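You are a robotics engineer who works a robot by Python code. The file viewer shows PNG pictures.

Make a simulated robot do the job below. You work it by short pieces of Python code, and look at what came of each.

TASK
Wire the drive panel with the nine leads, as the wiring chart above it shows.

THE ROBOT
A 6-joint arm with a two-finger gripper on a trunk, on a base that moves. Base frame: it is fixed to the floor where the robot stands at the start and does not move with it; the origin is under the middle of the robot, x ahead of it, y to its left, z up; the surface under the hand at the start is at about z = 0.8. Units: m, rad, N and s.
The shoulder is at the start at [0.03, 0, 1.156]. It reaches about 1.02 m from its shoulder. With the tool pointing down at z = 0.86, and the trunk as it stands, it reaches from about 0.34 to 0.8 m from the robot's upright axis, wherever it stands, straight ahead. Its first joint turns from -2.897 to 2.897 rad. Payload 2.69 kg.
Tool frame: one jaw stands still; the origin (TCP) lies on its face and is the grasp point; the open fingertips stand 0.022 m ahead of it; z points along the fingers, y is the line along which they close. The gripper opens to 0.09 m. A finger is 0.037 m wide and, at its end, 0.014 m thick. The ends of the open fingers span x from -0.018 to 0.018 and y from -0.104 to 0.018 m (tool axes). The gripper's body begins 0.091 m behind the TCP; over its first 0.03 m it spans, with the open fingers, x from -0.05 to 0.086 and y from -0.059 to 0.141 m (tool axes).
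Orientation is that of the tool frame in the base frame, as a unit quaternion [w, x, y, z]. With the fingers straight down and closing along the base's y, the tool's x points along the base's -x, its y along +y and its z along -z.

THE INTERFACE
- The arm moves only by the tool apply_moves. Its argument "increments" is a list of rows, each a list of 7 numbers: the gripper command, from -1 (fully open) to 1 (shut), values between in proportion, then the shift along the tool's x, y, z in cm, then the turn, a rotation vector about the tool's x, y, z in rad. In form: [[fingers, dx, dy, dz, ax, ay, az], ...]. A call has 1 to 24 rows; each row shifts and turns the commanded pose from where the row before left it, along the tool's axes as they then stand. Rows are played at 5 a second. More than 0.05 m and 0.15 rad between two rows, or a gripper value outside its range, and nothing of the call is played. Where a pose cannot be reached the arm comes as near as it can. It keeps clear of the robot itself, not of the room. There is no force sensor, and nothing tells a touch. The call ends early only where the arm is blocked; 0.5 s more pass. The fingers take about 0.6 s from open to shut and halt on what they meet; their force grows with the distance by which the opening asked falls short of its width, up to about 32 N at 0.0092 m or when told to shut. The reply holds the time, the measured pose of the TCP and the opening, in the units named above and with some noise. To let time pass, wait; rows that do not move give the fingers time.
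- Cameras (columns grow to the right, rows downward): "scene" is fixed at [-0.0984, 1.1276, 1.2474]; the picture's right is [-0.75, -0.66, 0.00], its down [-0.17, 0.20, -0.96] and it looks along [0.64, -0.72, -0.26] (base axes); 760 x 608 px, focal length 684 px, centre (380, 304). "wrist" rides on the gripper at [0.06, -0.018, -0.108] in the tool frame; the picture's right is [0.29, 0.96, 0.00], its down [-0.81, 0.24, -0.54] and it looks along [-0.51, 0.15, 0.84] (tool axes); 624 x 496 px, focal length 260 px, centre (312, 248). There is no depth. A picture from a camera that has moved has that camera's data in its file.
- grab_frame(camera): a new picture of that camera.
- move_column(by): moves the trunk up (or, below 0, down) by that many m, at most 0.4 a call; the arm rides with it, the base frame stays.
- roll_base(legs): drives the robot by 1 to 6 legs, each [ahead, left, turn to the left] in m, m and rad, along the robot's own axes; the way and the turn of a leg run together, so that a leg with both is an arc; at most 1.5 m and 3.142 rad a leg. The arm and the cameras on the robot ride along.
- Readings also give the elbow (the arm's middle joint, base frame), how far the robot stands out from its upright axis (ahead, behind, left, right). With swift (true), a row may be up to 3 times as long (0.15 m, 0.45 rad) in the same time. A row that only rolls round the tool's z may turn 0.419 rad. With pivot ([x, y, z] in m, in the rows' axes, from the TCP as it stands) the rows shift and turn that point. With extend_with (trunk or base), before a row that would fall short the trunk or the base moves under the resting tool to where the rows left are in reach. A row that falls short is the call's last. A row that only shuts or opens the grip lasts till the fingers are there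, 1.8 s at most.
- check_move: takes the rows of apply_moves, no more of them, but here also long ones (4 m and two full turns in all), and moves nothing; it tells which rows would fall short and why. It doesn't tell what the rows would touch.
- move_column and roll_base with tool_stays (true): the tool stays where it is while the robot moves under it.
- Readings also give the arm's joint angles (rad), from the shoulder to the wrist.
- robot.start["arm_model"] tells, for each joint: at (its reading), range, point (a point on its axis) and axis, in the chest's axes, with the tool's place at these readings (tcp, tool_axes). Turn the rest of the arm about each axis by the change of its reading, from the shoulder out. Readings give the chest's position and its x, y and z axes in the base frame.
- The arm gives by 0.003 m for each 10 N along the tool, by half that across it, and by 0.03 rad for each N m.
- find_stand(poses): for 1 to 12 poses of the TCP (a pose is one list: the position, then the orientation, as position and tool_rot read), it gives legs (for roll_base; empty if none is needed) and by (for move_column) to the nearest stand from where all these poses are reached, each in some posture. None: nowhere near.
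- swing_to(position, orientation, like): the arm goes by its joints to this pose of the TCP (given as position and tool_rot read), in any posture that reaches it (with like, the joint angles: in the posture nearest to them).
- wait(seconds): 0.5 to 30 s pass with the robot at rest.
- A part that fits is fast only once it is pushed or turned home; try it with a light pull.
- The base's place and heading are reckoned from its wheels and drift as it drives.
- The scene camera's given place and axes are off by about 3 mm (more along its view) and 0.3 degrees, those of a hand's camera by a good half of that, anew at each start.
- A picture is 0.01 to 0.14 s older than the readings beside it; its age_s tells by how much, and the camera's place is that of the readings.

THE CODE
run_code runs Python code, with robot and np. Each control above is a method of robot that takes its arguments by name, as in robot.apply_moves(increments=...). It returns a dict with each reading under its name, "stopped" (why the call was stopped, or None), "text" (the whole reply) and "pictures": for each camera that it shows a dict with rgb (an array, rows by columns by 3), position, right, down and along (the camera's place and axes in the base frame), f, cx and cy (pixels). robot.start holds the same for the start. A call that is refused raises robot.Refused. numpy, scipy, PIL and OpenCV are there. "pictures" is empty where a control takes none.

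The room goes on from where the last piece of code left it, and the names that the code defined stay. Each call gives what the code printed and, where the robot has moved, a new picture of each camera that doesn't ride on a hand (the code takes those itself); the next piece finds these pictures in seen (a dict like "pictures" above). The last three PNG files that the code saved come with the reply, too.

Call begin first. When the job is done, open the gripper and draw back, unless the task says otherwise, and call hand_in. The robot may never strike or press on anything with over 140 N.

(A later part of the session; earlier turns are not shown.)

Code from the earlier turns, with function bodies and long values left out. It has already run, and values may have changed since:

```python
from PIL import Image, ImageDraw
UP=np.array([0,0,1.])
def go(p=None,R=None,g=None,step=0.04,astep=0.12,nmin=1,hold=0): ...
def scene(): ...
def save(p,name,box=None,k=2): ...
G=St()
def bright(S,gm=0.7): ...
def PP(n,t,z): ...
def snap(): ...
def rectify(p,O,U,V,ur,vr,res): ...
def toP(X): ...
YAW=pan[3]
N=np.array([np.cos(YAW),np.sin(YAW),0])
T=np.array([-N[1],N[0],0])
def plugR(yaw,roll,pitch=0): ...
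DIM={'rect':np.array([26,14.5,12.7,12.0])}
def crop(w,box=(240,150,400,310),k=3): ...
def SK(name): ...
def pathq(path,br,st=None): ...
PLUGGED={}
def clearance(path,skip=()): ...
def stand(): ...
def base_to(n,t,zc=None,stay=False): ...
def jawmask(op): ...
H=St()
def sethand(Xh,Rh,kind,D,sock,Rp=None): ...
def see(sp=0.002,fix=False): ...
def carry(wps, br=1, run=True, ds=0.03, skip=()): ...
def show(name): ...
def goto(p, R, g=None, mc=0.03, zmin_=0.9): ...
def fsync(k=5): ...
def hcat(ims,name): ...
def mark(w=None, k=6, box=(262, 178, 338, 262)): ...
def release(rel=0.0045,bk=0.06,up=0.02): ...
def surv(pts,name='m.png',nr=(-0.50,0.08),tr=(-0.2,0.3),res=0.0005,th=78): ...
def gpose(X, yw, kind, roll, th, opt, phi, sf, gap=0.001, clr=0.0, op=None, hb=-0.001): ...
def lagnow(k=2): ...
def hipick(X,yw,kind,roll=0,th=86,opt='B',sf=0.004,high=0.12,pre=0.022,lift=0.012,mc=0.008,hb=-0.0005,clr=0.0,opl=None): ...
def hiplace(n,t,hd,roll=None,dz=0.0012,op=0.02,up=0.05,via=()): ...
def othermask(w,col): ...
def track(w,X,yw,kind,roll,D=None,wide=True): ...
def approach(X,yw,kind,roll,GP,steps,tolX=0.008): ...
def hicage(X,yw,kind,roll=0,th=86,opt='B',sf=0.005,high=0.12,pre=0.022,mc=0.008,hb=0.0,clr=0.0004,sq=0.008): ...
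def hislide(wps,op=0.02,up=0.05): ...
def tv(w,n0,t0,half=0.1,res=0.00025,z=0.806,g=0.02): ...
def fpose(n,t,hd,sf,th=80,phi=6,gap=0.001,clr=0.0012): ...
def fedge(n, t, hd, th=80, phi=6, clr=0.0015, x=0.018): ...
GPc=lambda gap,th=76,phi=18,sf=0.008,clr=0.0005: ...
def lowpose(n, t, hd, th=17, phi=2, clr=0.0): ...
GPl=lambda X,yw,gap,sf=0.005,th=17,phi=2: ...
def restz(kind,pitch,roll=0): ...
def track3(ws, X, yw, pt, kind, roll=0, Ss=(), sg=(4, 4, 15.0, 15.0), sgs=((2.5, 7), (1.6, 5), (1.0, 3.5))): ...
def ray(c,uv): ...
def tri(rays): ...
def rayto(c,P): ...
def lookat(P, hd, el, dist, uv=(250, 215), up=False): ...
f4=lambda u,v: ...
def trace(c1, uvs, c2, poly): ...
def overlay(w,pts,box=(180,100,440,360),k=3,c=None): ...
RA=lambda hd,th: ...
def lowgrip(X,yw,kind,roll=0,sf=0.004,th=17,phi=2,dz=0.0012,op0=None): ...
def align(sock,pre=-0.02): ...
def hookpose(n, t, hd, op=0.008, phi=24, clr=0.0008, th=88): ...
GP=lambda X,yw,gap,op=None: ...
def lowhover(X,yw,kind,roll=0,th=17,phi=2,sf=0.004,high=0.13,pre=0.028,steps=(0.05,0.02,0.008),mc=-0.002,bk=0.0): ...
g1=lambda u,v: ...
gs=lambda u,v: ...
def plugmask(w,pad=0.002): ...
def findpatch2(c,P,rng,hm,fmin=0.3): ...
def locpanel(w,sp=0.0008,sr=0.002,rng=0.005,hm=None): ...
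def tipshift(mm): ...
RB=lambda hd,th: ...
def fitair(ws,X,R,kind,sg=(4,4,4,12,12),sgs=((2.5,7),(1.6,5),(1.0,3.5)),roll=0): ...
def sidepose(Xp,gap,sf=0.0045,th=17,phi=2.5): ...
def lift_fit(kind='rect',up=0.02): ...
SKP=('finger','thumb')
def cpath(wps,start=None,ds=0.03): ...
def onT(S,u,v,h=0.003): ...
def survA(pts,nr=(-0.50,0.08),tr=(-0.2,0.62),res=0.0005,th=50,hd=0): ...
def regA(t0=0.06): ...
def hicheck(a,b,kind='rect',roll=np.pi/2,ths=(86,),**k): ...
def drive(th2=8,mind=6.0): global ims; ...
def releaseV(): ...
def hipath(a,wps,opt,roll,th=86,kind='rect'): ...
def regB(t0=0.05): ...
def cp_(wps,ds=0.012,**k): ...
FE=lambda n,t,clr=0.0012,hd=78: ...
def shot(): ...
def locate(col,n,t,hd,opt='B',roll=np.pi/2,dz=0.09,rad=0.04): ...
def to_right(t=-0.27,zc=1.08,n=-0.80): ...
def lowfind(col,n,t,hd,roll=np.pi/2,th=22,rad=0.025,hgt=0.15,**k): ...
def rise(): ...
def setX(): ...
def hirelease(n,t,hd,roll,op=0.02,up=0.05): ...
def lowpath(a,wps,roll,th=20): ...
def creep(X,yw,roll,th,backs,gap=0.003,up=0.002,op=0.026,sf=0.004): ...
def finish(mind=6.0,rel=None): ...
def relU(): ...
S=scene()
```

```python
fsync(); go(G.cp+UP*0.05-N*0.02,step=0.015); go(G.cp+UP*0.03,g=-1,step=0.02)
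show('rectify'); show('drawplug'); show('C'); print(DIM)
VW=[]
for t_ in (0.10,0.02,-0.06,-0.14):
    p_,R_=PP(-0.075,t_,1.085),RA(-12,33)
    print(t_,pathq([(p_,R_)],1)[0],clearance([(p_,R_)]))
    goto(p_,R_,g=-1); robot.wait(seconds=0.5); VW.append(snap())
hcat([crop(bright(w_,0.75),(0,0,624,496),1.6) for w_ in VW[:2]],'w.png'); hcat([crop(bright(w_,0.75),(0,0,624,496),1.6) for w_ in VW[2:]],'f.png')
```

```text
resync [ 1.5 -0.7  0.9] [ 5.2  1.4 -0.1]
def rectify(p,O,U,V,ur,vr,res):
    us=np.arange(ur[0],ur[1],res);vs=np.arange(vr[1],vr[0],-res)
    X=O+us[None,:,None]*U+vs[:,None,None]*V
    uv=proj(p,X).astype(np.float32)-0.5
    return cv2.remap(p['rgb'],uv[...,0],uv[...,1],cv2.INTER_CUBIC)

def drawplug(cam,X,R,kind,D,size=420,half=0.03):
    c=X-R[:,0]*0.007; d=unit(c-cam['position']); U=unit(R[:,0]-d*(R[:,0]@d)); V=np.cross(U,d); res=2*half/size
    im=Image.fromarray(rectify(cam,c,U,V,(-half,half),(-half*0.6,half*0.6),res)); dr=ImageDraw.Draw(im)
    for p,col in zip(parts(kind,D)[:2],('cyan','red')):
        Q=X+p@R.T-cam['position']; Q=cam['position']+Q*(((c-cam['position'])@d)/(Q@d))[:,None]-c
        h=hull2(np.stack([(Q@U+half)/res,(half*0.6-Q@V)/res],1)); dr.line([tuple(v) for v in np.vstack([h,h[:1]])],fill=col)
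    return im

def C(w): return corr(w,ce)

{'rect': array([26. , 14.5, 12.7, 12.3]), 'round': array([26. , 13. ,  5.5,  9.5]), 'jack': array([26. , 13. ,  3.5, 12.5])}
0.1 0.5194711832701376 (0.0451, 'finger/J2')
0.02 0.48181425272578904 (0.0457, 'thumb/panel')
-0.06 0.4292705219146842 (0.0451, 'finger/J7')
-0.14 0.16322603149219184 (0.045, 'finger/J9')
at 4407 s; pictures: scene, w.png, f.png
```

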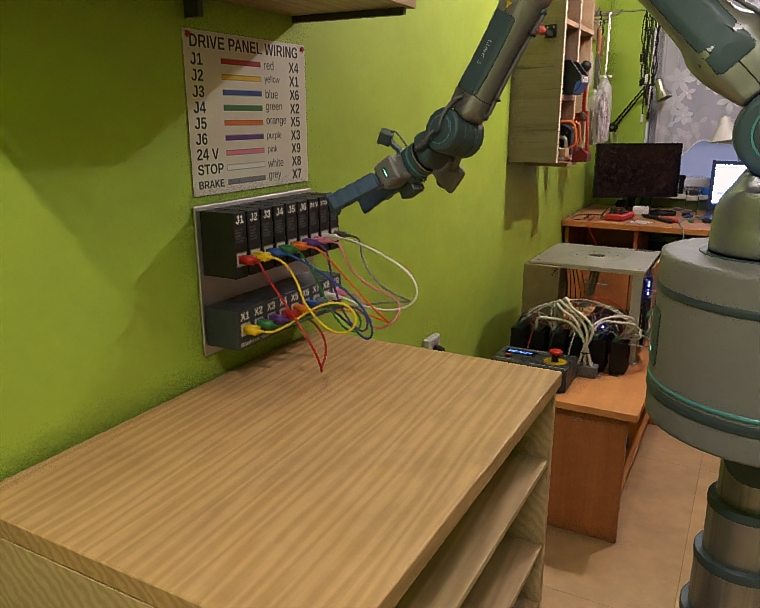

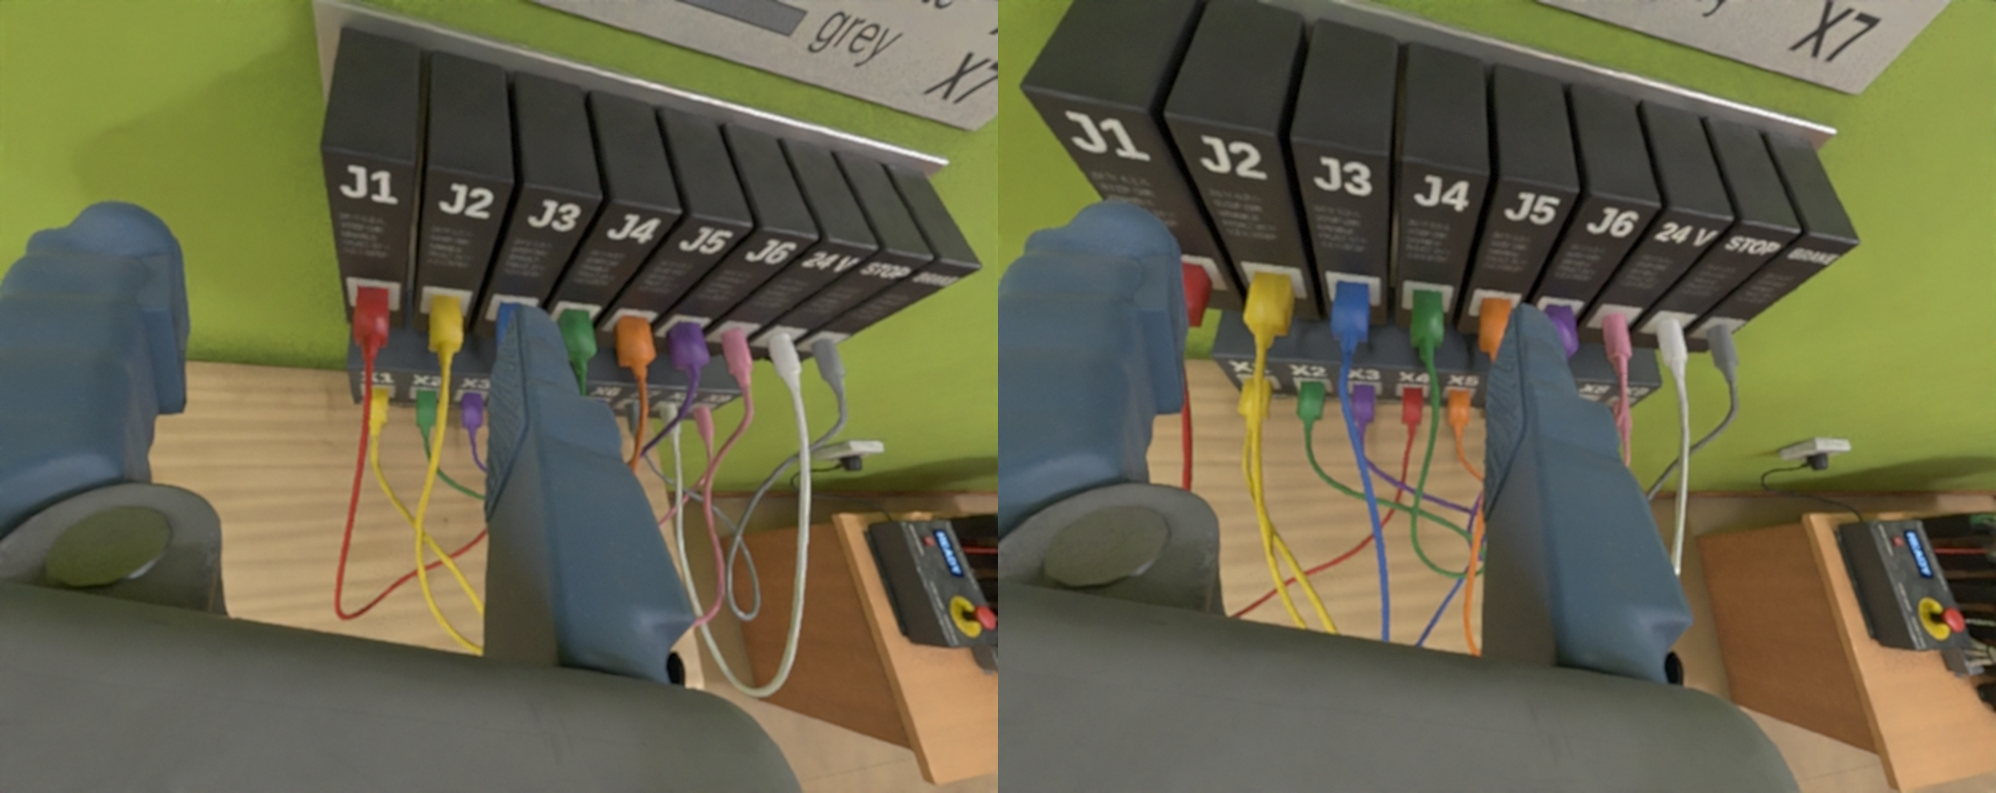

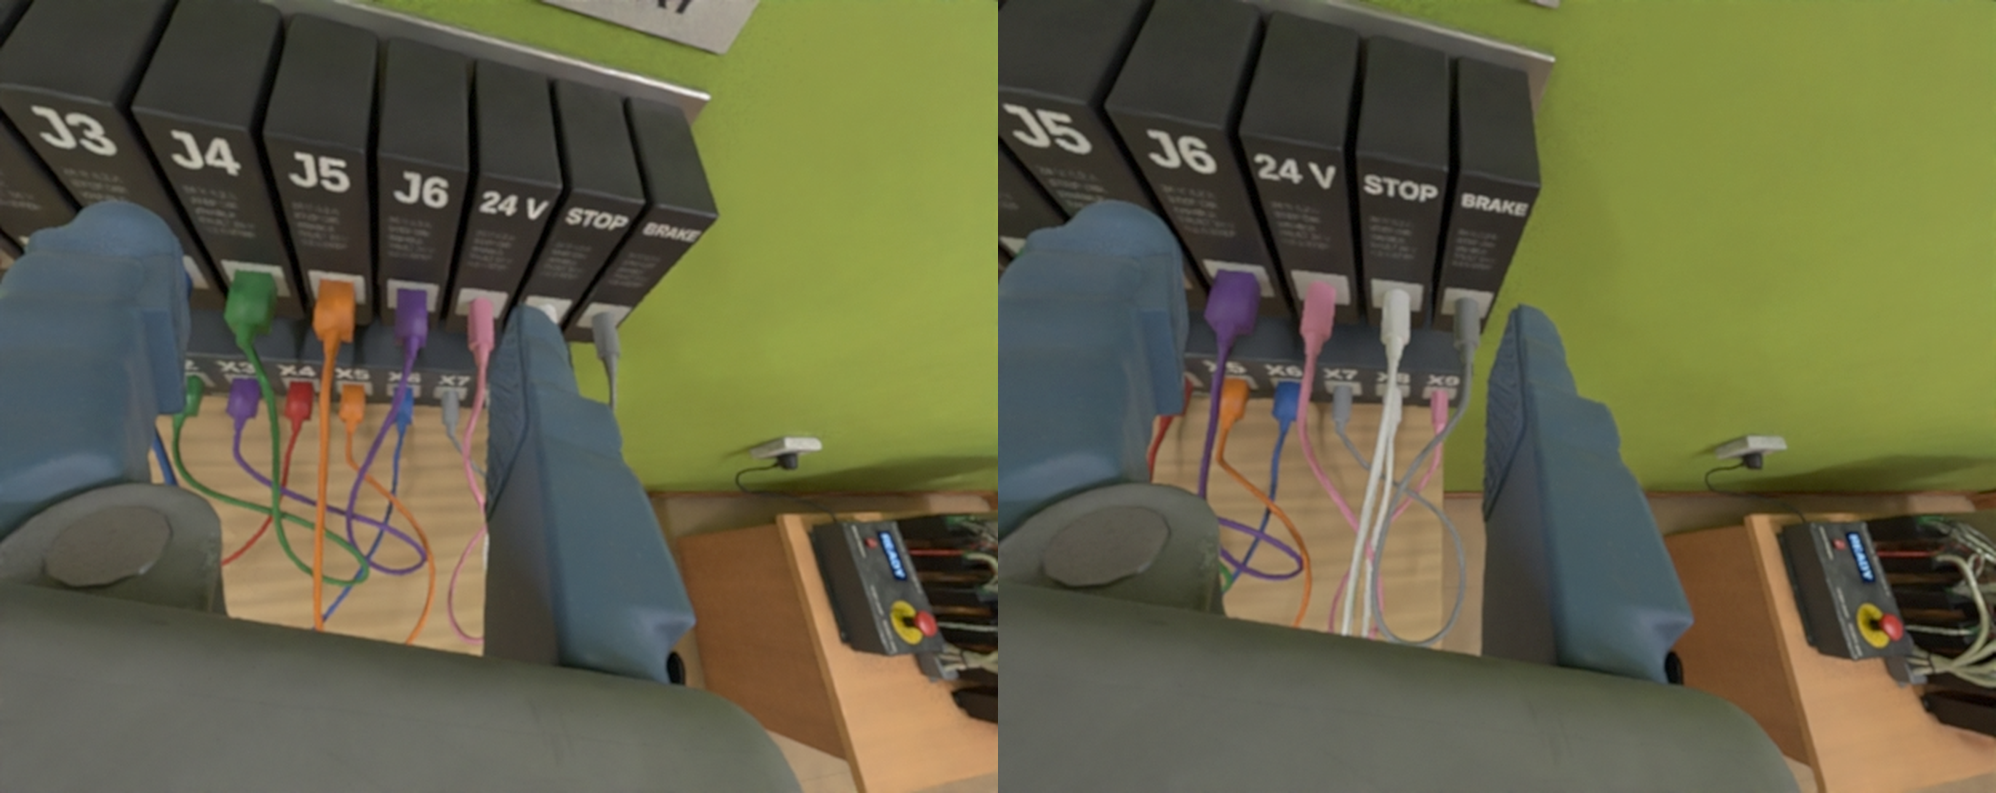

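```python
cams=[]
for w_ in VW:
    c,x,k,rms=locpanel(w_,0.004,0.002,0.006,jawmask(w_['open'])); cams.append(c); print(k,round(rms,2),(x[:3]*1000).round(1))
def tile(nm,i,res=0.00016):
    c=cams[i]; O=SK(nm)+UP*0.0055
    im=rectify(dict(c,rgb=bright(VW[i],0.75)['rgb']),O,-T,N,(-0.016,0.016),(-0.048,0.014),res); I=Image.fromarray(im); d=ImageDraw.Draw(I)
    for n_,col in ((0,'cyan'),(-0.026,'lime')):
        v=(0.014-n_)/res; d.line([0,v,40,v],fill=col); d.line([I.width-40,v,I.width,v],fill=col)
    d.text((3,3),nm+' '+PLUGGED[nm],fill='white'); return I
selJ=[0,0,1,1,2,2,3,3,3]; selX=[0,1,2,1,2,3,3,0,3]
A=hcat([tile('J%d'%(j+1),selJ[j]) for j in range(9)],None); B=hcat([tile('X%d'%(j+1),selX[j]) for j in range(9)],None)
I=Image.new('RGB',(A.width,A.height+B.height)); I.paste(A,(0,0)); I.paste(B,(0,A.height)); I.save('m.png')
```

```text
16 0.09 [-0.8 -0.1 -1.4]
18 0.11 [-1.5 -1.2 -0.1]
13 0.07 [-1.8 -0.9  0.1]
7 0.07 [-0.8 -0.3  0.2]
at 4407 s; pictures: m.png
```

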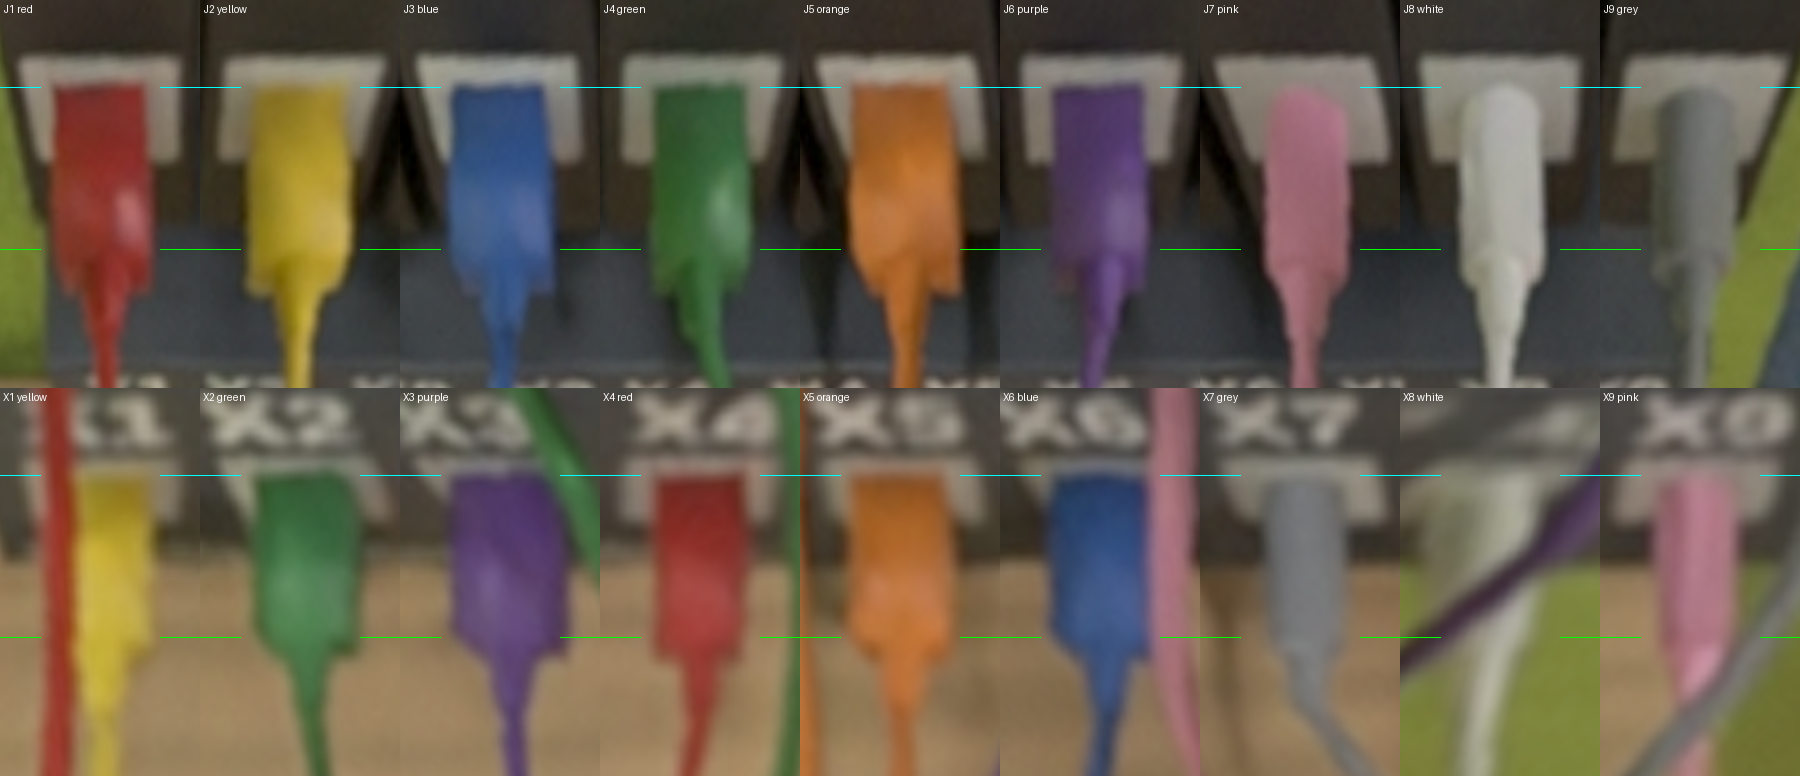

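```python
for t_ in (-0.112,-0.16):
    goto(PP(-0.085,t_,1.085),RA(-12,33),g=-1); robot.wait(seconds=0.5); w_=snap(); VW.append(w_)
    c,x,k,rms=locpanel(w_,0.004,0.002,0.006,jawmask(w_['open'])); cams.append(c); print(k,round(rms,2))
hcat([tile(nm,i) for i in (4,5) for nm in ('X7','X8','X9')]+[tile('X8',3)],'m.png')
goto(PP(-0.16,-0.03,1.14),RA(-10,15),g=-1); goto(PP(-0.2,0.02,1.18),RA(-12,0),g=-1); robot.wait(seconds=0.5); w=snap()
save(bright(w,0.8),'w.png',k=2.5)
```

```text
9 0.05
7 0.08
at 4413 s; pictures: scene, m.png, w.png
```

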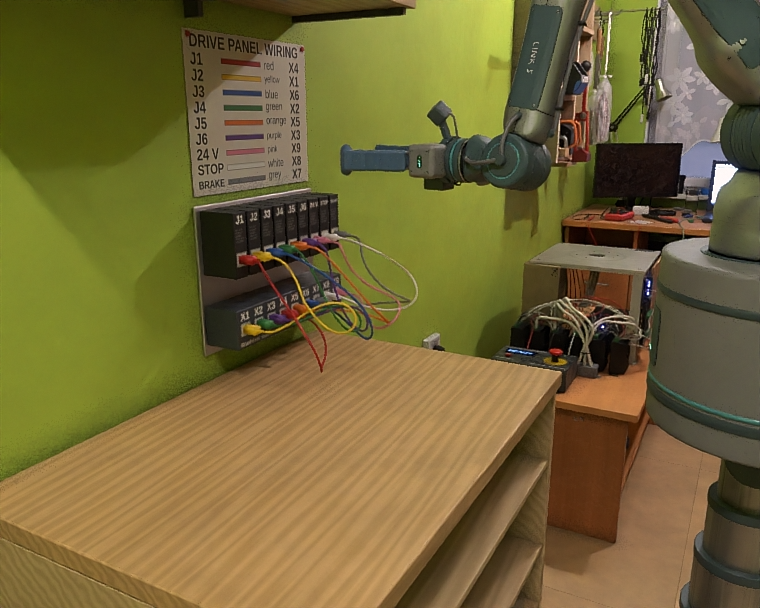

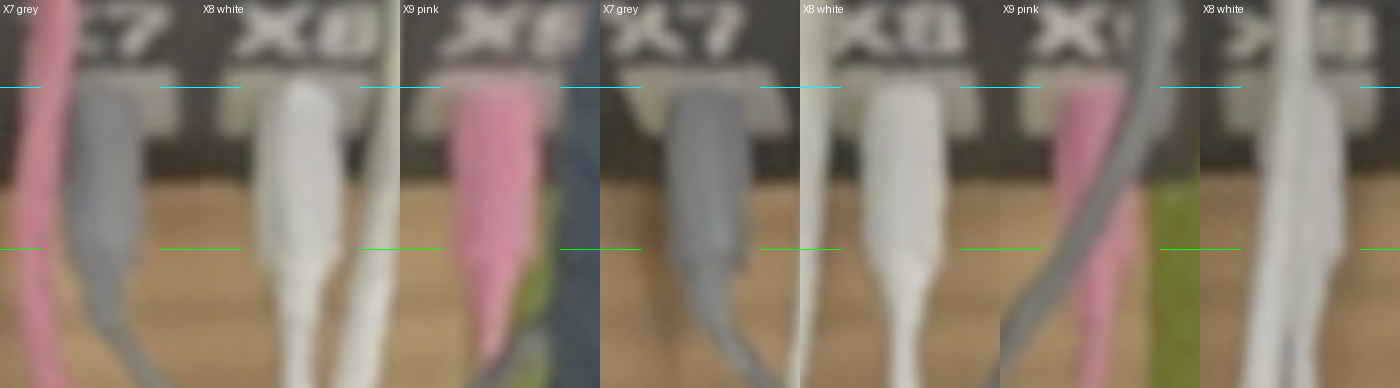

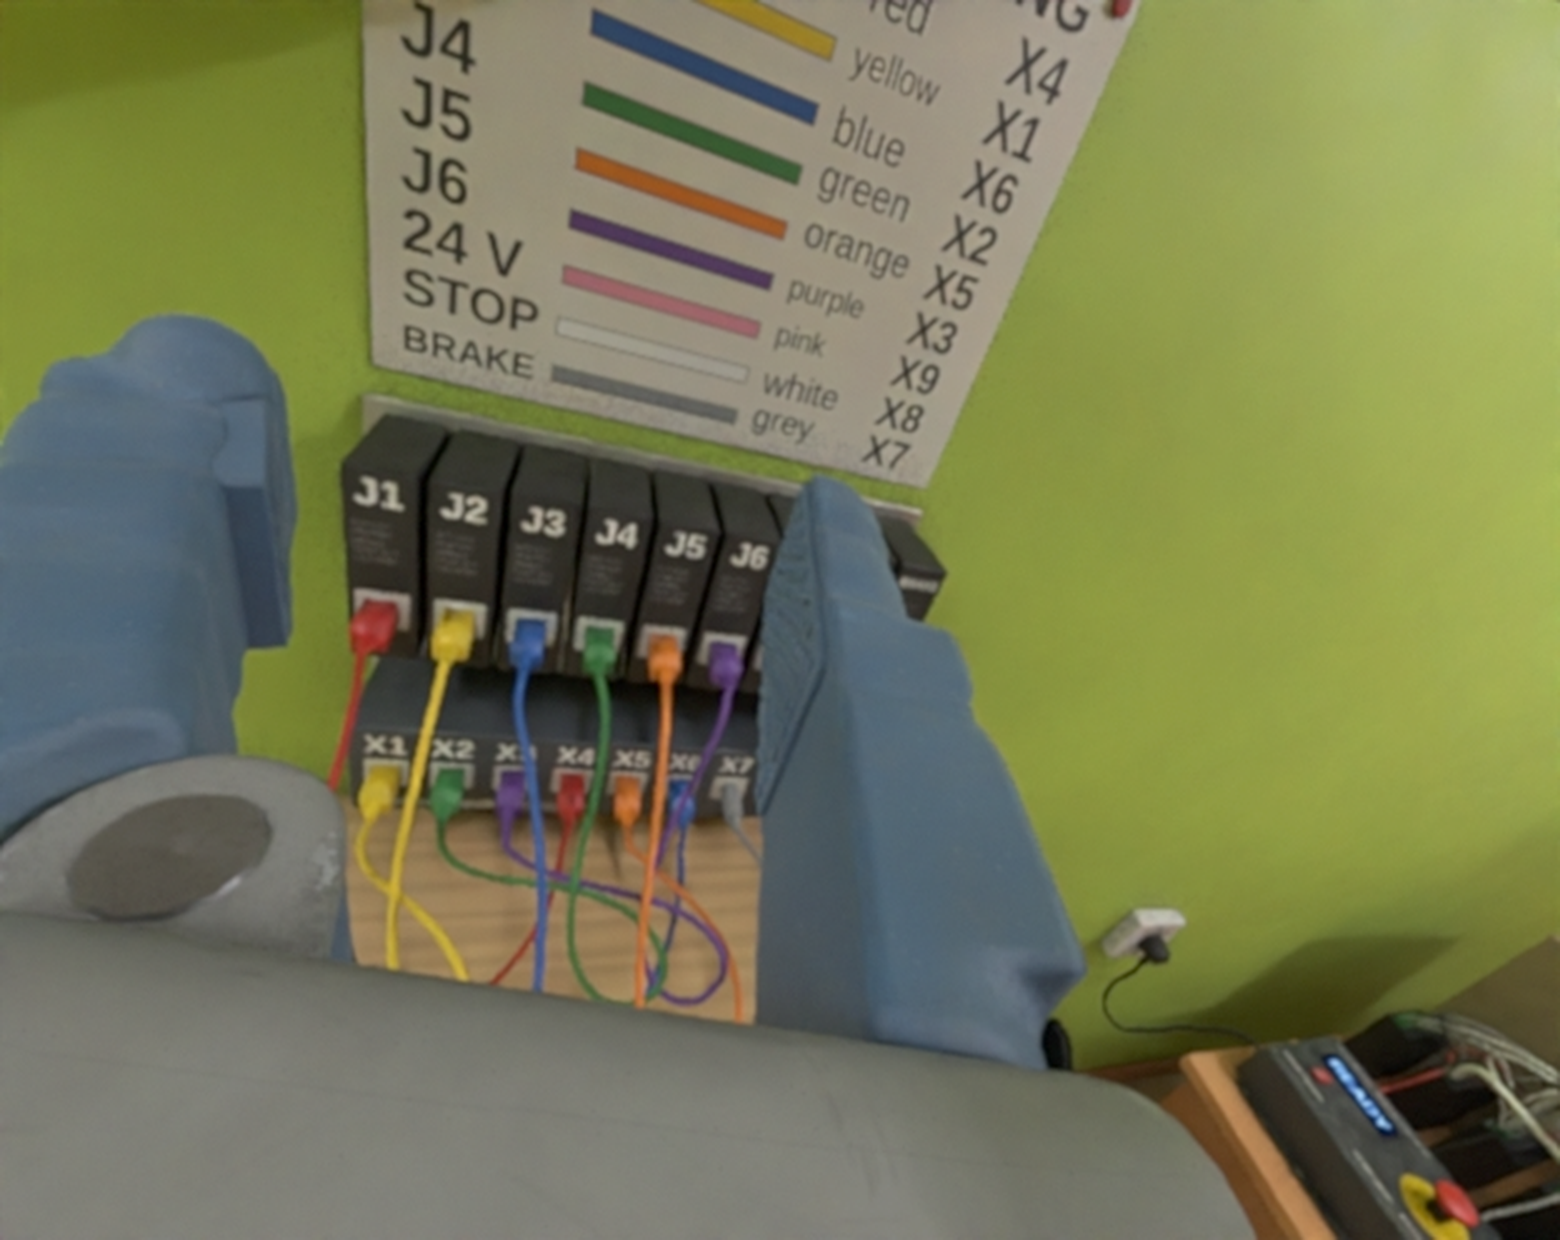

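```python
goto(PP(-0.29,0.06,1.18),RA(-10,25),g=-1)
base_to(-0.92,-0.12); r=robot.wait(seconds=5)
print(toP(G.p),G.open,stand()); S=scene(); crop(S,(160,10,480,400),3.5).save('s.png')
```

```text
[-0.4266  0.0622  1.1799] 0.0897 [-0.9202 -0.1202  1.2201]
at 4421 s; pictures: scene, s.png
```

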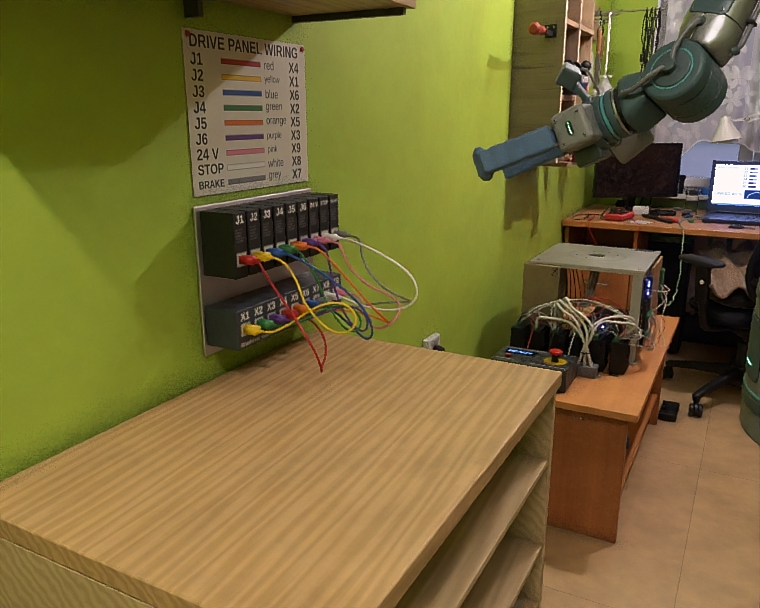

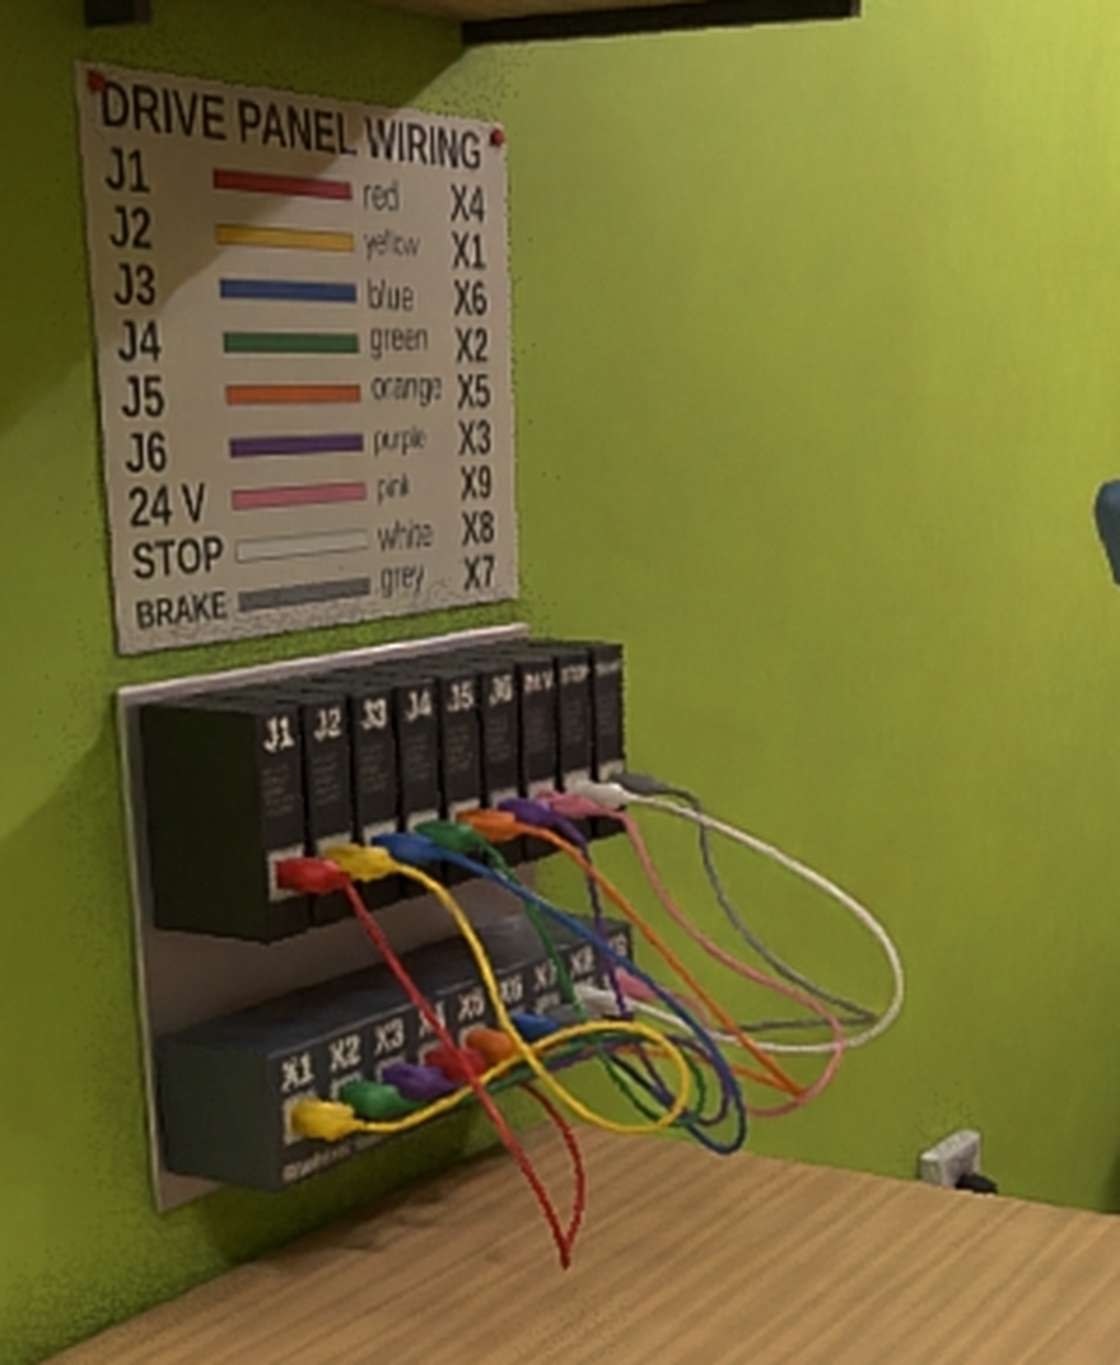

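Request:
hand_in()

```text
Handed in.
```

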